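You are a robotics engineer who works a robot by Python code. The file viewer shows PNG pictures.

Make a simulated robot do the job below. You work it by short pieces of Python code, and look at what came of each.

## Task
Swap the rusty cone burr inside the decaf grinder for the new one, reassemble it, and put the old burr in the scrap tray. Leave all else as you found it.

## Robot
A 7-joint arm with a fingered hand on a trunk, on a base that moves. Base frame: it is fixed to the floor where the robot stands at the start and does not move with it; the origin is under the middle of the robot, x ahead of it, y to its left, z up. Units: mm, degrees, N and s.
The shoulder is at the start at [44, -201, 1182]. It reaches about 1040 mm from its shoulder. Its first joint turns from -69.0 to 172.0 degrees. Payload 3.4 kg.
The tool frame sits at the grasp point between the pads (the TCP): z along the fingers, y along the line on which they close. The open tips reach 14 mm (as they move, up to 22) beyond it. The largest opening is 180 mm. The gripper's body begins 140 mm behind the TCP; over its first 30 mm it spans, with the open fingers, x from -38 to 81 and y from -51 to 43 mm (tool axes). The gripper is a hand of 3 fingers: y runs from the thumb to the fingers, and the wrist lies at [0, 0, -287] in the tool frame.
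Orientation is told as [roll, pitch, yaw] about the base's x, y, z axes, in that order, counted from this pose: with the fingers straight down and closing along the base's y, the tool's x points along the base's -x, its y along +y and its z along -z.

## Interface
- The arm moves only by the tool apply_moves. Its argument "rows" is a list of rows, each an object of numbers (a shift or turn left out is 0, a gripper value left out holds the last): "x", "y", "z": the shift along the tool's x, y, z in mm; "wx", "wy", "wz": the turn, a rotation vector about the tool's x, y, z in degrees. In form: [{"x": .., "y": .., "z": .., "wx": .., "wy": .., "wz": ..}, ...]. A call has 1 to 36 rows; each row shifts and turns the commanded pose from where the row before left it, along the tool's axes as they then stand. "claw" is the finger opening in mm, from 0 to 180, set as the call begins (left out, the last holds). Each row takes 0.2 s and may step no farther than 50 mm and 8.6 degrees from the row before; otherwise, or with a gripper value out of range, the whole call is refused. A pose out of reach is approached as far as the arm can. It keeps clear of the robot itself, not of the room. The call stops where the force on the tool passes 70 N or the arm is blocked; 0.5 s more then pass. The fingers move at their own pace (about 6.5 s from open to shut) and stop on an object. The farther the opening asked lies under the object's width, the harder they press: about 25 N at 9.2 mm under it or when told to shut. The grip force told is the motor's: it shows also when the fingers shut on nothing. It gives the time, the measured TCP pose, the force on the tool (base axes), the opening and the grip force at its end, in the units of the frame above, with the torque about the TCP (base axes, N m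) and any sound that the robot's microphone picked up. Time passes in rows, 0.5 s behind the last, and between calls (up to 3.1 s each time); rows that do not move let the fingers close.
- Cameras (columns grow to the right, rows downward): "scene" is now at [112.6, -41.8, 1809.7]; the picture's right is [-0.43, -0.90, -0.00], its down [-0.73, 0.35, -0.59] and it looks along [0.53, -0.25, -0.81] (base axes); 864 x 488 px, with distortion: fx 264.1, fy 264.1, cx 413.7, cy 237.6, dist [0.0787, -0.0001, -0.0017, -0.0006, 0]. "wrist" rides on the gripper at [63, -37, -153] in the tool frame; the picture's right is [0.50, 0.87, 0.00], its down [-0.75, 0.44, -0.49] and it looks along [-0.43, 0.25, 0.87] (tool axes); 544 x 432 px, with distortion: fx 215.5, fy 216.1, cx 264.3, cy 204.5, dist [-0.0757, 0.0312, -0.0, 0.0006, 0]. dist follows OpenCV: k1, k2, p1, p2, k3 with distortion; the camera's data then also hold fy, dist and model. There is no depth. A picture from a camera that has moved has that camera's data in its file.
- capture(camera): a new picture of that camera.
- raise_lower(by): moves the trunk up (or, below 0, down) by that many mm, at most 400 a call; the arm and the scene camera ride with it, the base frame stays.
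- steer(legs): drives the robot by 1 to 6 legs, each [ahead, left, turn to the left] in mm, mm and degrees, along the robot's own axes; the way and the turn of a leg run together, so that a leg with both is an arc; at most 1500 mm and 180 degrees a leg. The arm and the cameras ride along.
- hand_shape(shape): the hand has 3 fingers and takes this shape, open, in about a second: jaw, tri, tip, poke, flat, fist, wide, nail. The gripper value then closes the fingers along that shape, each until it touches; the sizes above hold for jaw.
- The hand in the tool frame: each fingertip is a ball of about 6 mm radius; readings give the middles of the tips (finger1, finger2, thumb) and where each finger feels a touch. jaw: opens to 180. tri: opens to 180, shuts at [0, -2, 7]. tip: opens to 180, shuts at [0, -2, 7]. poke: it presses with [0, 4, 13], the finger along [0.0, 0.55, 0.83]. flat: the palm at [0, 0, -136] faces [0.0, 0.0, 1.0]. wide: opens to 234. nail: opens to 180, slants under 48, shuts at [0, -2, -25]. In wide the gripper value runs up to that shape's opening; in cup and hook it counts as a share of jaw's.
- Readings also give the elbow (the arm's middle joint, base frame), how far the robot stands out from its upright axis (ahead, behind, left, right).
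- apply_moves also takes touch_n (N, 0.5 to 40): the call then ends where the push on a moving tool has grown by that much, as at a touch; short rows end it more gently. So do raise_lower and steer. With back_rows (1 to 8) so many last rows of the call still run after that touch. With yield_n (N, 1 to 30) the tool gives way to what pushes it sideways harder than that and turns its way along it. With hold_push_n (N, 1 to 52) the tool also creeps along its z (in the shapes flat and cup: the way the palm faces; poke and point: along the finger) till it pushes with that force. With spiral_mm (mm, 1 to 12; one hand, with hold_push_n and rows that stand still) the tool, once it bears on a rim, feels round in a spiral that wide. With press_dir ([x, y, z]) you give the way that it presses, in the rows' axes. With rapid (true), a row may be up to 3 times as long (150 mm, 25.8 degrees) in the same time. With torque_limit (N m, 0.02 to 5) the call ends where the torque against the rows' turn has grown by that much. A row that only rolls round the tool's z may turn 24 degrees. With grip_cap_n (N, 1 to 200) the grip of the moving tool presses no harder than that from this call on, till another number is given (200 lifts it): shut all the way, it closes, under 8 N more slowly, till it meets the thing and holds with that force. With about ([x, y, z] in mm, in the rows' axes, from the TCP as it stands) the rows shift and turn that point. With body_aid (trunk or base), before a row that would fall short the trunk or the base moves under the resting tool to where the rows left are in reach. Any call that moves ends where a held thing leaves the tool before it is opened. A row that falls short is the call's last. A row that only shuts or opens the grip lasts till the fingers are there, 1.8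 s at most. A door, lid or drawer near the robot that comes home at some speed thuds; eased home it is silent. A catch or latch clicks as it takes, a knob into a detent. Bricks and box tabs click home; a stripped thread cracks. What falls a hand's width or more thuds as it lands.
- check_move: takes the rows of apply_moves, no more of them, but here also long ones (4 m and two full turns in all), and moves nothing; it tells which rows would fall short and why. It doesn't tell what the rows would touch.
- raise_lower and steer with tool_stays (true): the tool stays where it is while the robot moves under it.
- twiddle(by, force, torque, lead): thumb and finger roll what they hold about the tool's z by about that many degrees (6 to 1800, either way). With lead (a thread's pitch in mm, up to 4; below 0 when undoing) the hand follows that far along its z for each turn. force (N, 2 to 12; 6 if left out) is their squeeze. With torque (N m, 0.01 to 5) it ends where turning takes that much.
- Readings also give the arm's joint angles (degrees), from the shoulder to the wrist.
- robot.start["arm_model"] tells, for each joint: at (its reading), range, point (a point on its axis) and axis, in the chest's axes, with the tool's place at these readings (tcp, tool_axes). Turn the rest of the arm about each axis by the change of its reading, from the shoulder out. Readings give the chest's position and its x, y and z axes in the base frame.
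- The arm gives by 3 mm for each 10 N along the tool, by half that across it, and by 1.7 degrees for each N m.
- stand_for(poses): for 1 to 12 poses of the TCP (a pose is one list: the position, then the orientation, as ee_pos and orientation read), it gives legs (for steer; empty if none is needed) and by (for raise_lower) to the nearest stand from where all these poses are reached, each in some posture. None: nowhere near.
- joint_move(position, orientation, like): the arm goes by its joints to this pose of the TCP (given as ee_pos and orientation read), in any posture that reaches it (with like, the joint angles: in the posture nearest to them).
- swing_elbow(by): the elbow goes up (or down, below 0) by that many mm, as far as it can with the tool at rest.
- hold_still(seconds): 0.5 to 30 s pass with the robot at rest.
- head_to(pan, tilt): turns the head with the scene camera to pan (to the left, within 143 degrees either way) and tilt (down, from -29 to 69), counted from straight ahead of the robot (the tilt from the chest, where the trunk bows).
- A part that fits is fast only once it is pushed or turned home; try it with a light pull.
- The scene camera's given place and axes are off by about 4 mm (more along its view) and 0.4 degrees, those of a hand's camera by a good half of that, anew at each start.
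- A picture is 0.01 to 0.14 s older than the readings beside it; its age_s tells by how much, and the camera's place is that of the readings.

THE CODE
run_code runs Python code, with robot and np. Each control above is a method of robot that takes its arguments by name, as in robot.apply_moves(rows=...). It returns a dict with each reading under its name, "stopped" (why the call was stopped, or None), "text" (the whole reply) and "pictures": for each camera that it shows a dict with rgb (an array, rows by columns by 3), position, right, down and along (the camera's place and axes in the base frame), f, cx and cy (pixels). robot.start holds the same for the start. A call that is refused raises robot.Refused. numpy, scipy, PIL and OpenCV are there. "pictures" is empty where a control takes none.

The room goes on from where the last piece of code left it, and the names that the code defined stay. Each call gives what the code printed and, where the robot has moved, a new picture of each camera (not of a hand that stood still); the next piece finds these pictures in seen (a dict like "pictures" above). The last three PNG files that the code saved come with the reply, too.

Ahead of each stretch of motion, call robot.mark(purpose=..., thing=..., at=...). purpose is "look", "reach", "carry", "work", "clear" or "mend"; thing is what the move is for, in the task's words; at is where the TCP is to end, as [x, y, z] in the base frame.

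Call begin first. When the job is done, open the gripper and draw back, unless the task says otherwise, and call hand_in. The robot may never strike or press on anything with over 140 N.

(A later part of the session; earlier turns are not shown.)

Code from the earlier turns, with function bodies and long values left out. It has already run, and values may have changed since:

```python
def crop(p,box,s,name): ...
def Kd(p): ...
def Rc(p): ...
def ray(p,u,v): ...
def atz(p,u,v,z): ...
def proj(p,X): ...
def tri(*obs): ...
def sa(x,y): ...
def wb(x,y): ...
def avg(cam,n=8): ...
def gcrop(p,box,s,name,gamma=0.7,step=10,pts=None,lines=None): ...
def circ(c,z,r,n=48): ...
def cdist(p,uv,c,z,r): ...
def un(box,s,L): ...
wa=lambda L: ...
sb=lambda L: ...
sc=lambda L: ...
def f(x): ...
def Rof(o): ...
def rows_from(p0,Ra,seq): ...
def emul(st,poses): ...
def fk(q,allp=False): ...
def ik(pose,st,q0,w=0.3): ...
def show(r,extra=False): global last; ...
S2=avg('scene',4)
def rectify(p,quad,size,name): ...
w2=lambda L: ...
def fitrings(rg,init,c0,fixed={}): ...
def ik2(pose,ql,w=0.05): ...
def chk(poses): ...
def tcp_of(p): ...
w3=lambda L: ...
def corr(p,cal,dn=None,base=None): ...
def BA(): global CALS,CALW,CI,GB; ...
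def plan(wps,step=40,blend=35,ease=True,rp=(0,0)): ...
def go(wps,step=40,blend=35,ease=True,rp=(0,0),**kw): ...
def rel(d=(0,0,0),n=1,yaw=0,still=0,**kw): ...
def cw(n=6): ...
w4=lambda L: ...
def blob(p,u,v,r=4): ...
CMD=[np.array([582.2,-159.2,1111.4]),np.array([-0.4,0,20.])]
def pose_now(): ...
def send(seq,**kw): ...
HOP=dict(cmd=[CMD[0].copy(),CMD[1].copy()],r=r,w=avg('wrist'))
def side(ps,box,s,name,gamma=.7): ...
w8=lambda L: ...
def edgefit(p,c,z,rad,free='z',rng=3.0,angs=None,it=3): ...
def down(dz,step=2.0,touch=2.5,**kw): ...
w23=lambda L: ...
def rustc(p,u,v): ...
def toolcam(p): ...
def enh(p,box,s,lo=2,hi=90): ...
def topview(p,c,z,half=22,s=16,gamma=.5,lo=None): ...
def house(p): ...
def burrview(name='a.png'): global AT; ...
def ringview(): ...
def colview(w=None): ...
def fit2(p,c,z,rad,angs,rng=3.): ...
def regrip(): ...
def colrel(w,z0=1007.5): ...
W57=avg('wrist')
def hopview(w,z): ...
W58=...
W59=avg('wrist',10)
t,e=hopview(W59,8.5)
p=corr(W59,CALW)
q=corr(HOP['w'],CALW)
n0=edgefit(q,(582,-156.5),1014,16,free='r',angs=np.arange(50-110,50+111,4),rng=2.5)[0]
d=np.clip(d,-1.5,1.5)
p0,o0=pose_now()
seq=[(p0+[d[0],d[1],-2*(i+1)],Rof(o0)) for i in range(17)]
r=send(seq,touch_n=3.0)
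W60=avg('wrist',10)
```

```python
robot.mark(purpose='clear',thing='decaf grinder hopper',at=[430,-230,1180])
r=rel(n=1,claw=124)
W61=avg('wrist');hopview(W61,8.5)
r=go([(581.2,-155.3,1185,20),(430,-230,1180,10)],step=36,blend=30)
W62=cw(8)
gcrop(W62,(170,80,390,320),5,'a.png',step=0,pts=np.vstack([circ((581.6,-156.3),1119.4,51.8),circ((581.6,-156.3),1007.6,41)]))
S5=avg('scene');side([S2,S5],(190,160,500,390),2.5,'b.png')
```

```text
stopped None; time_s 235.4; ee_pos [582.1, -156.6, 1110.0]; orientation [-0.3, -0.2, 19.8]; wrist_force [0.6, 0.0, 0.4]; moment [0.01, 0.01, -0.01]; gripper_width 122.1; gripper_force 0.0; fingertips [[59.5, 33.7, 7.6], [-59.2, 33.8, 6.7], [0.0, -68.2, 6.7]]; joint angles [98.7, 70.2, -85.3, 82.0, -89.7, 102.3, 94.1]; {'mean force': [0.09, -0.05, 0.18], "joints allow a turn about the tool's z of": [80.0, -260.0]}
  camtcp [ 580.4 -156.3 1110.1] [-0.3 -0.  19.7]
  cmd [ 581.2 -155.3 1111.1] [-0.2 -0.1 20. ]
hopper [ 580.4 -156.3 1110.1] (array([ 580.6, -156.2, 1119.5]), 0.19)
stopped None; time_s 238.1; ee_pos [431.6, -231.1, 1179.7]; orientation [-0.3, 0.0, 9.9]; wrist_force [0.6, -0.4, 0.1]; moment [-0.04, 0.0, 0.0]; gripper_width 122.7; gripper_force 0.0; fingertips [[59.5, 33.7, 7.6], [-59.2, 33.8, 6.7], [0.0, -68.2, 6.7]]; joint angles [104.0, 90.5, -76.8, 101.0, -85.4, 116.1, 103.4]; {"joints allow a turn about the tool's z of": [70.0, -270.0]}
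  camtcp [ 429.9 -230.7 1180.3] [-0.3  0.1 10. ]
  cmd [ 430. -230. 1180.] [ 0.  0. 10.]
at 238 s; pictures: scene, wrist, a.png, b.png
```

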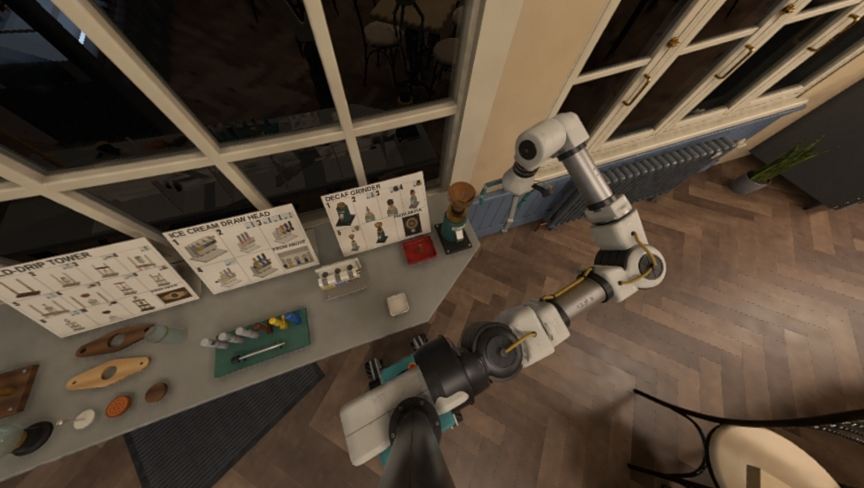

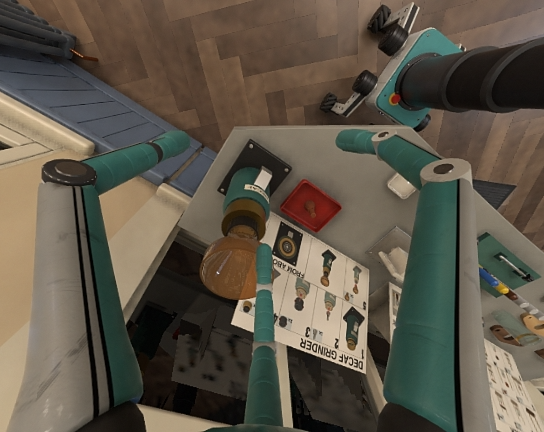

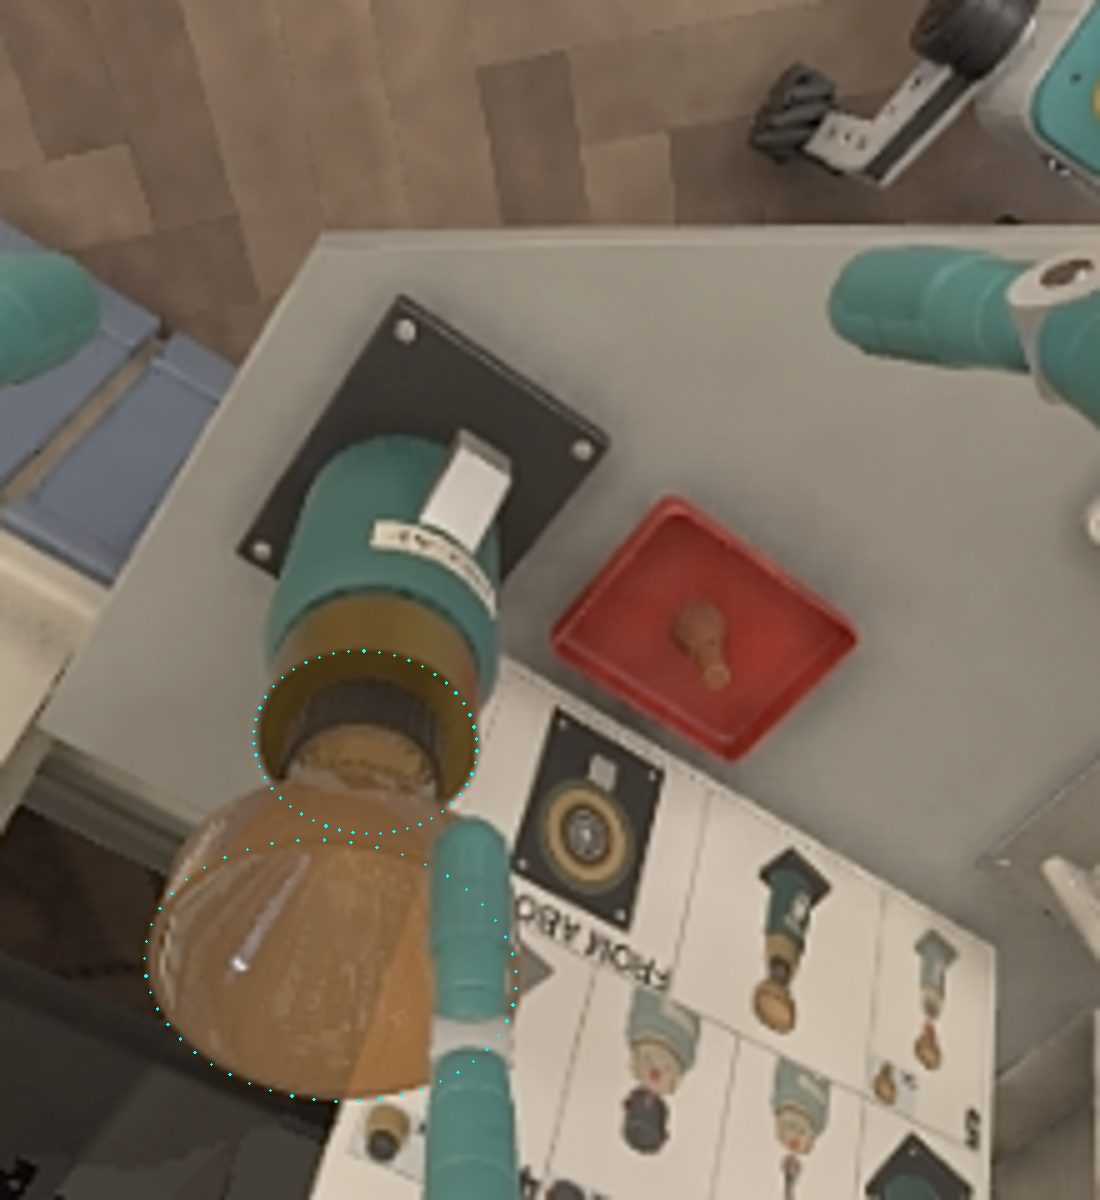

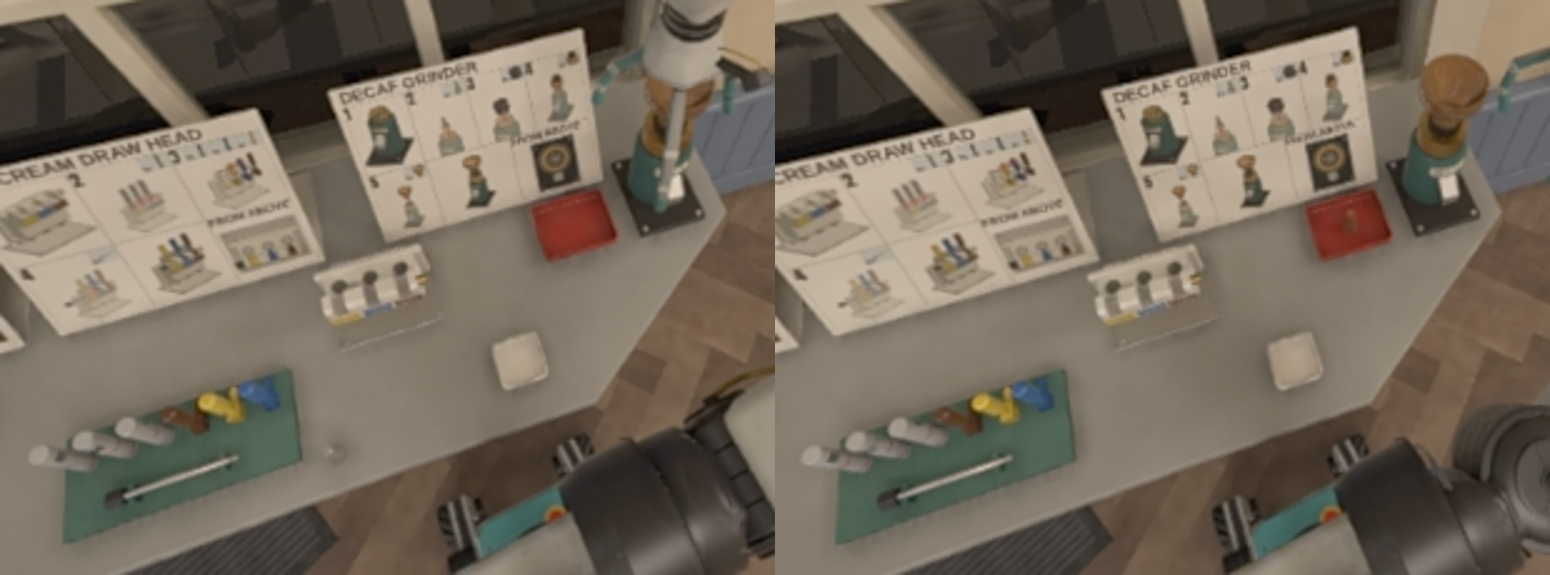

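Request:
hand_in()

```text
Handed in.
```

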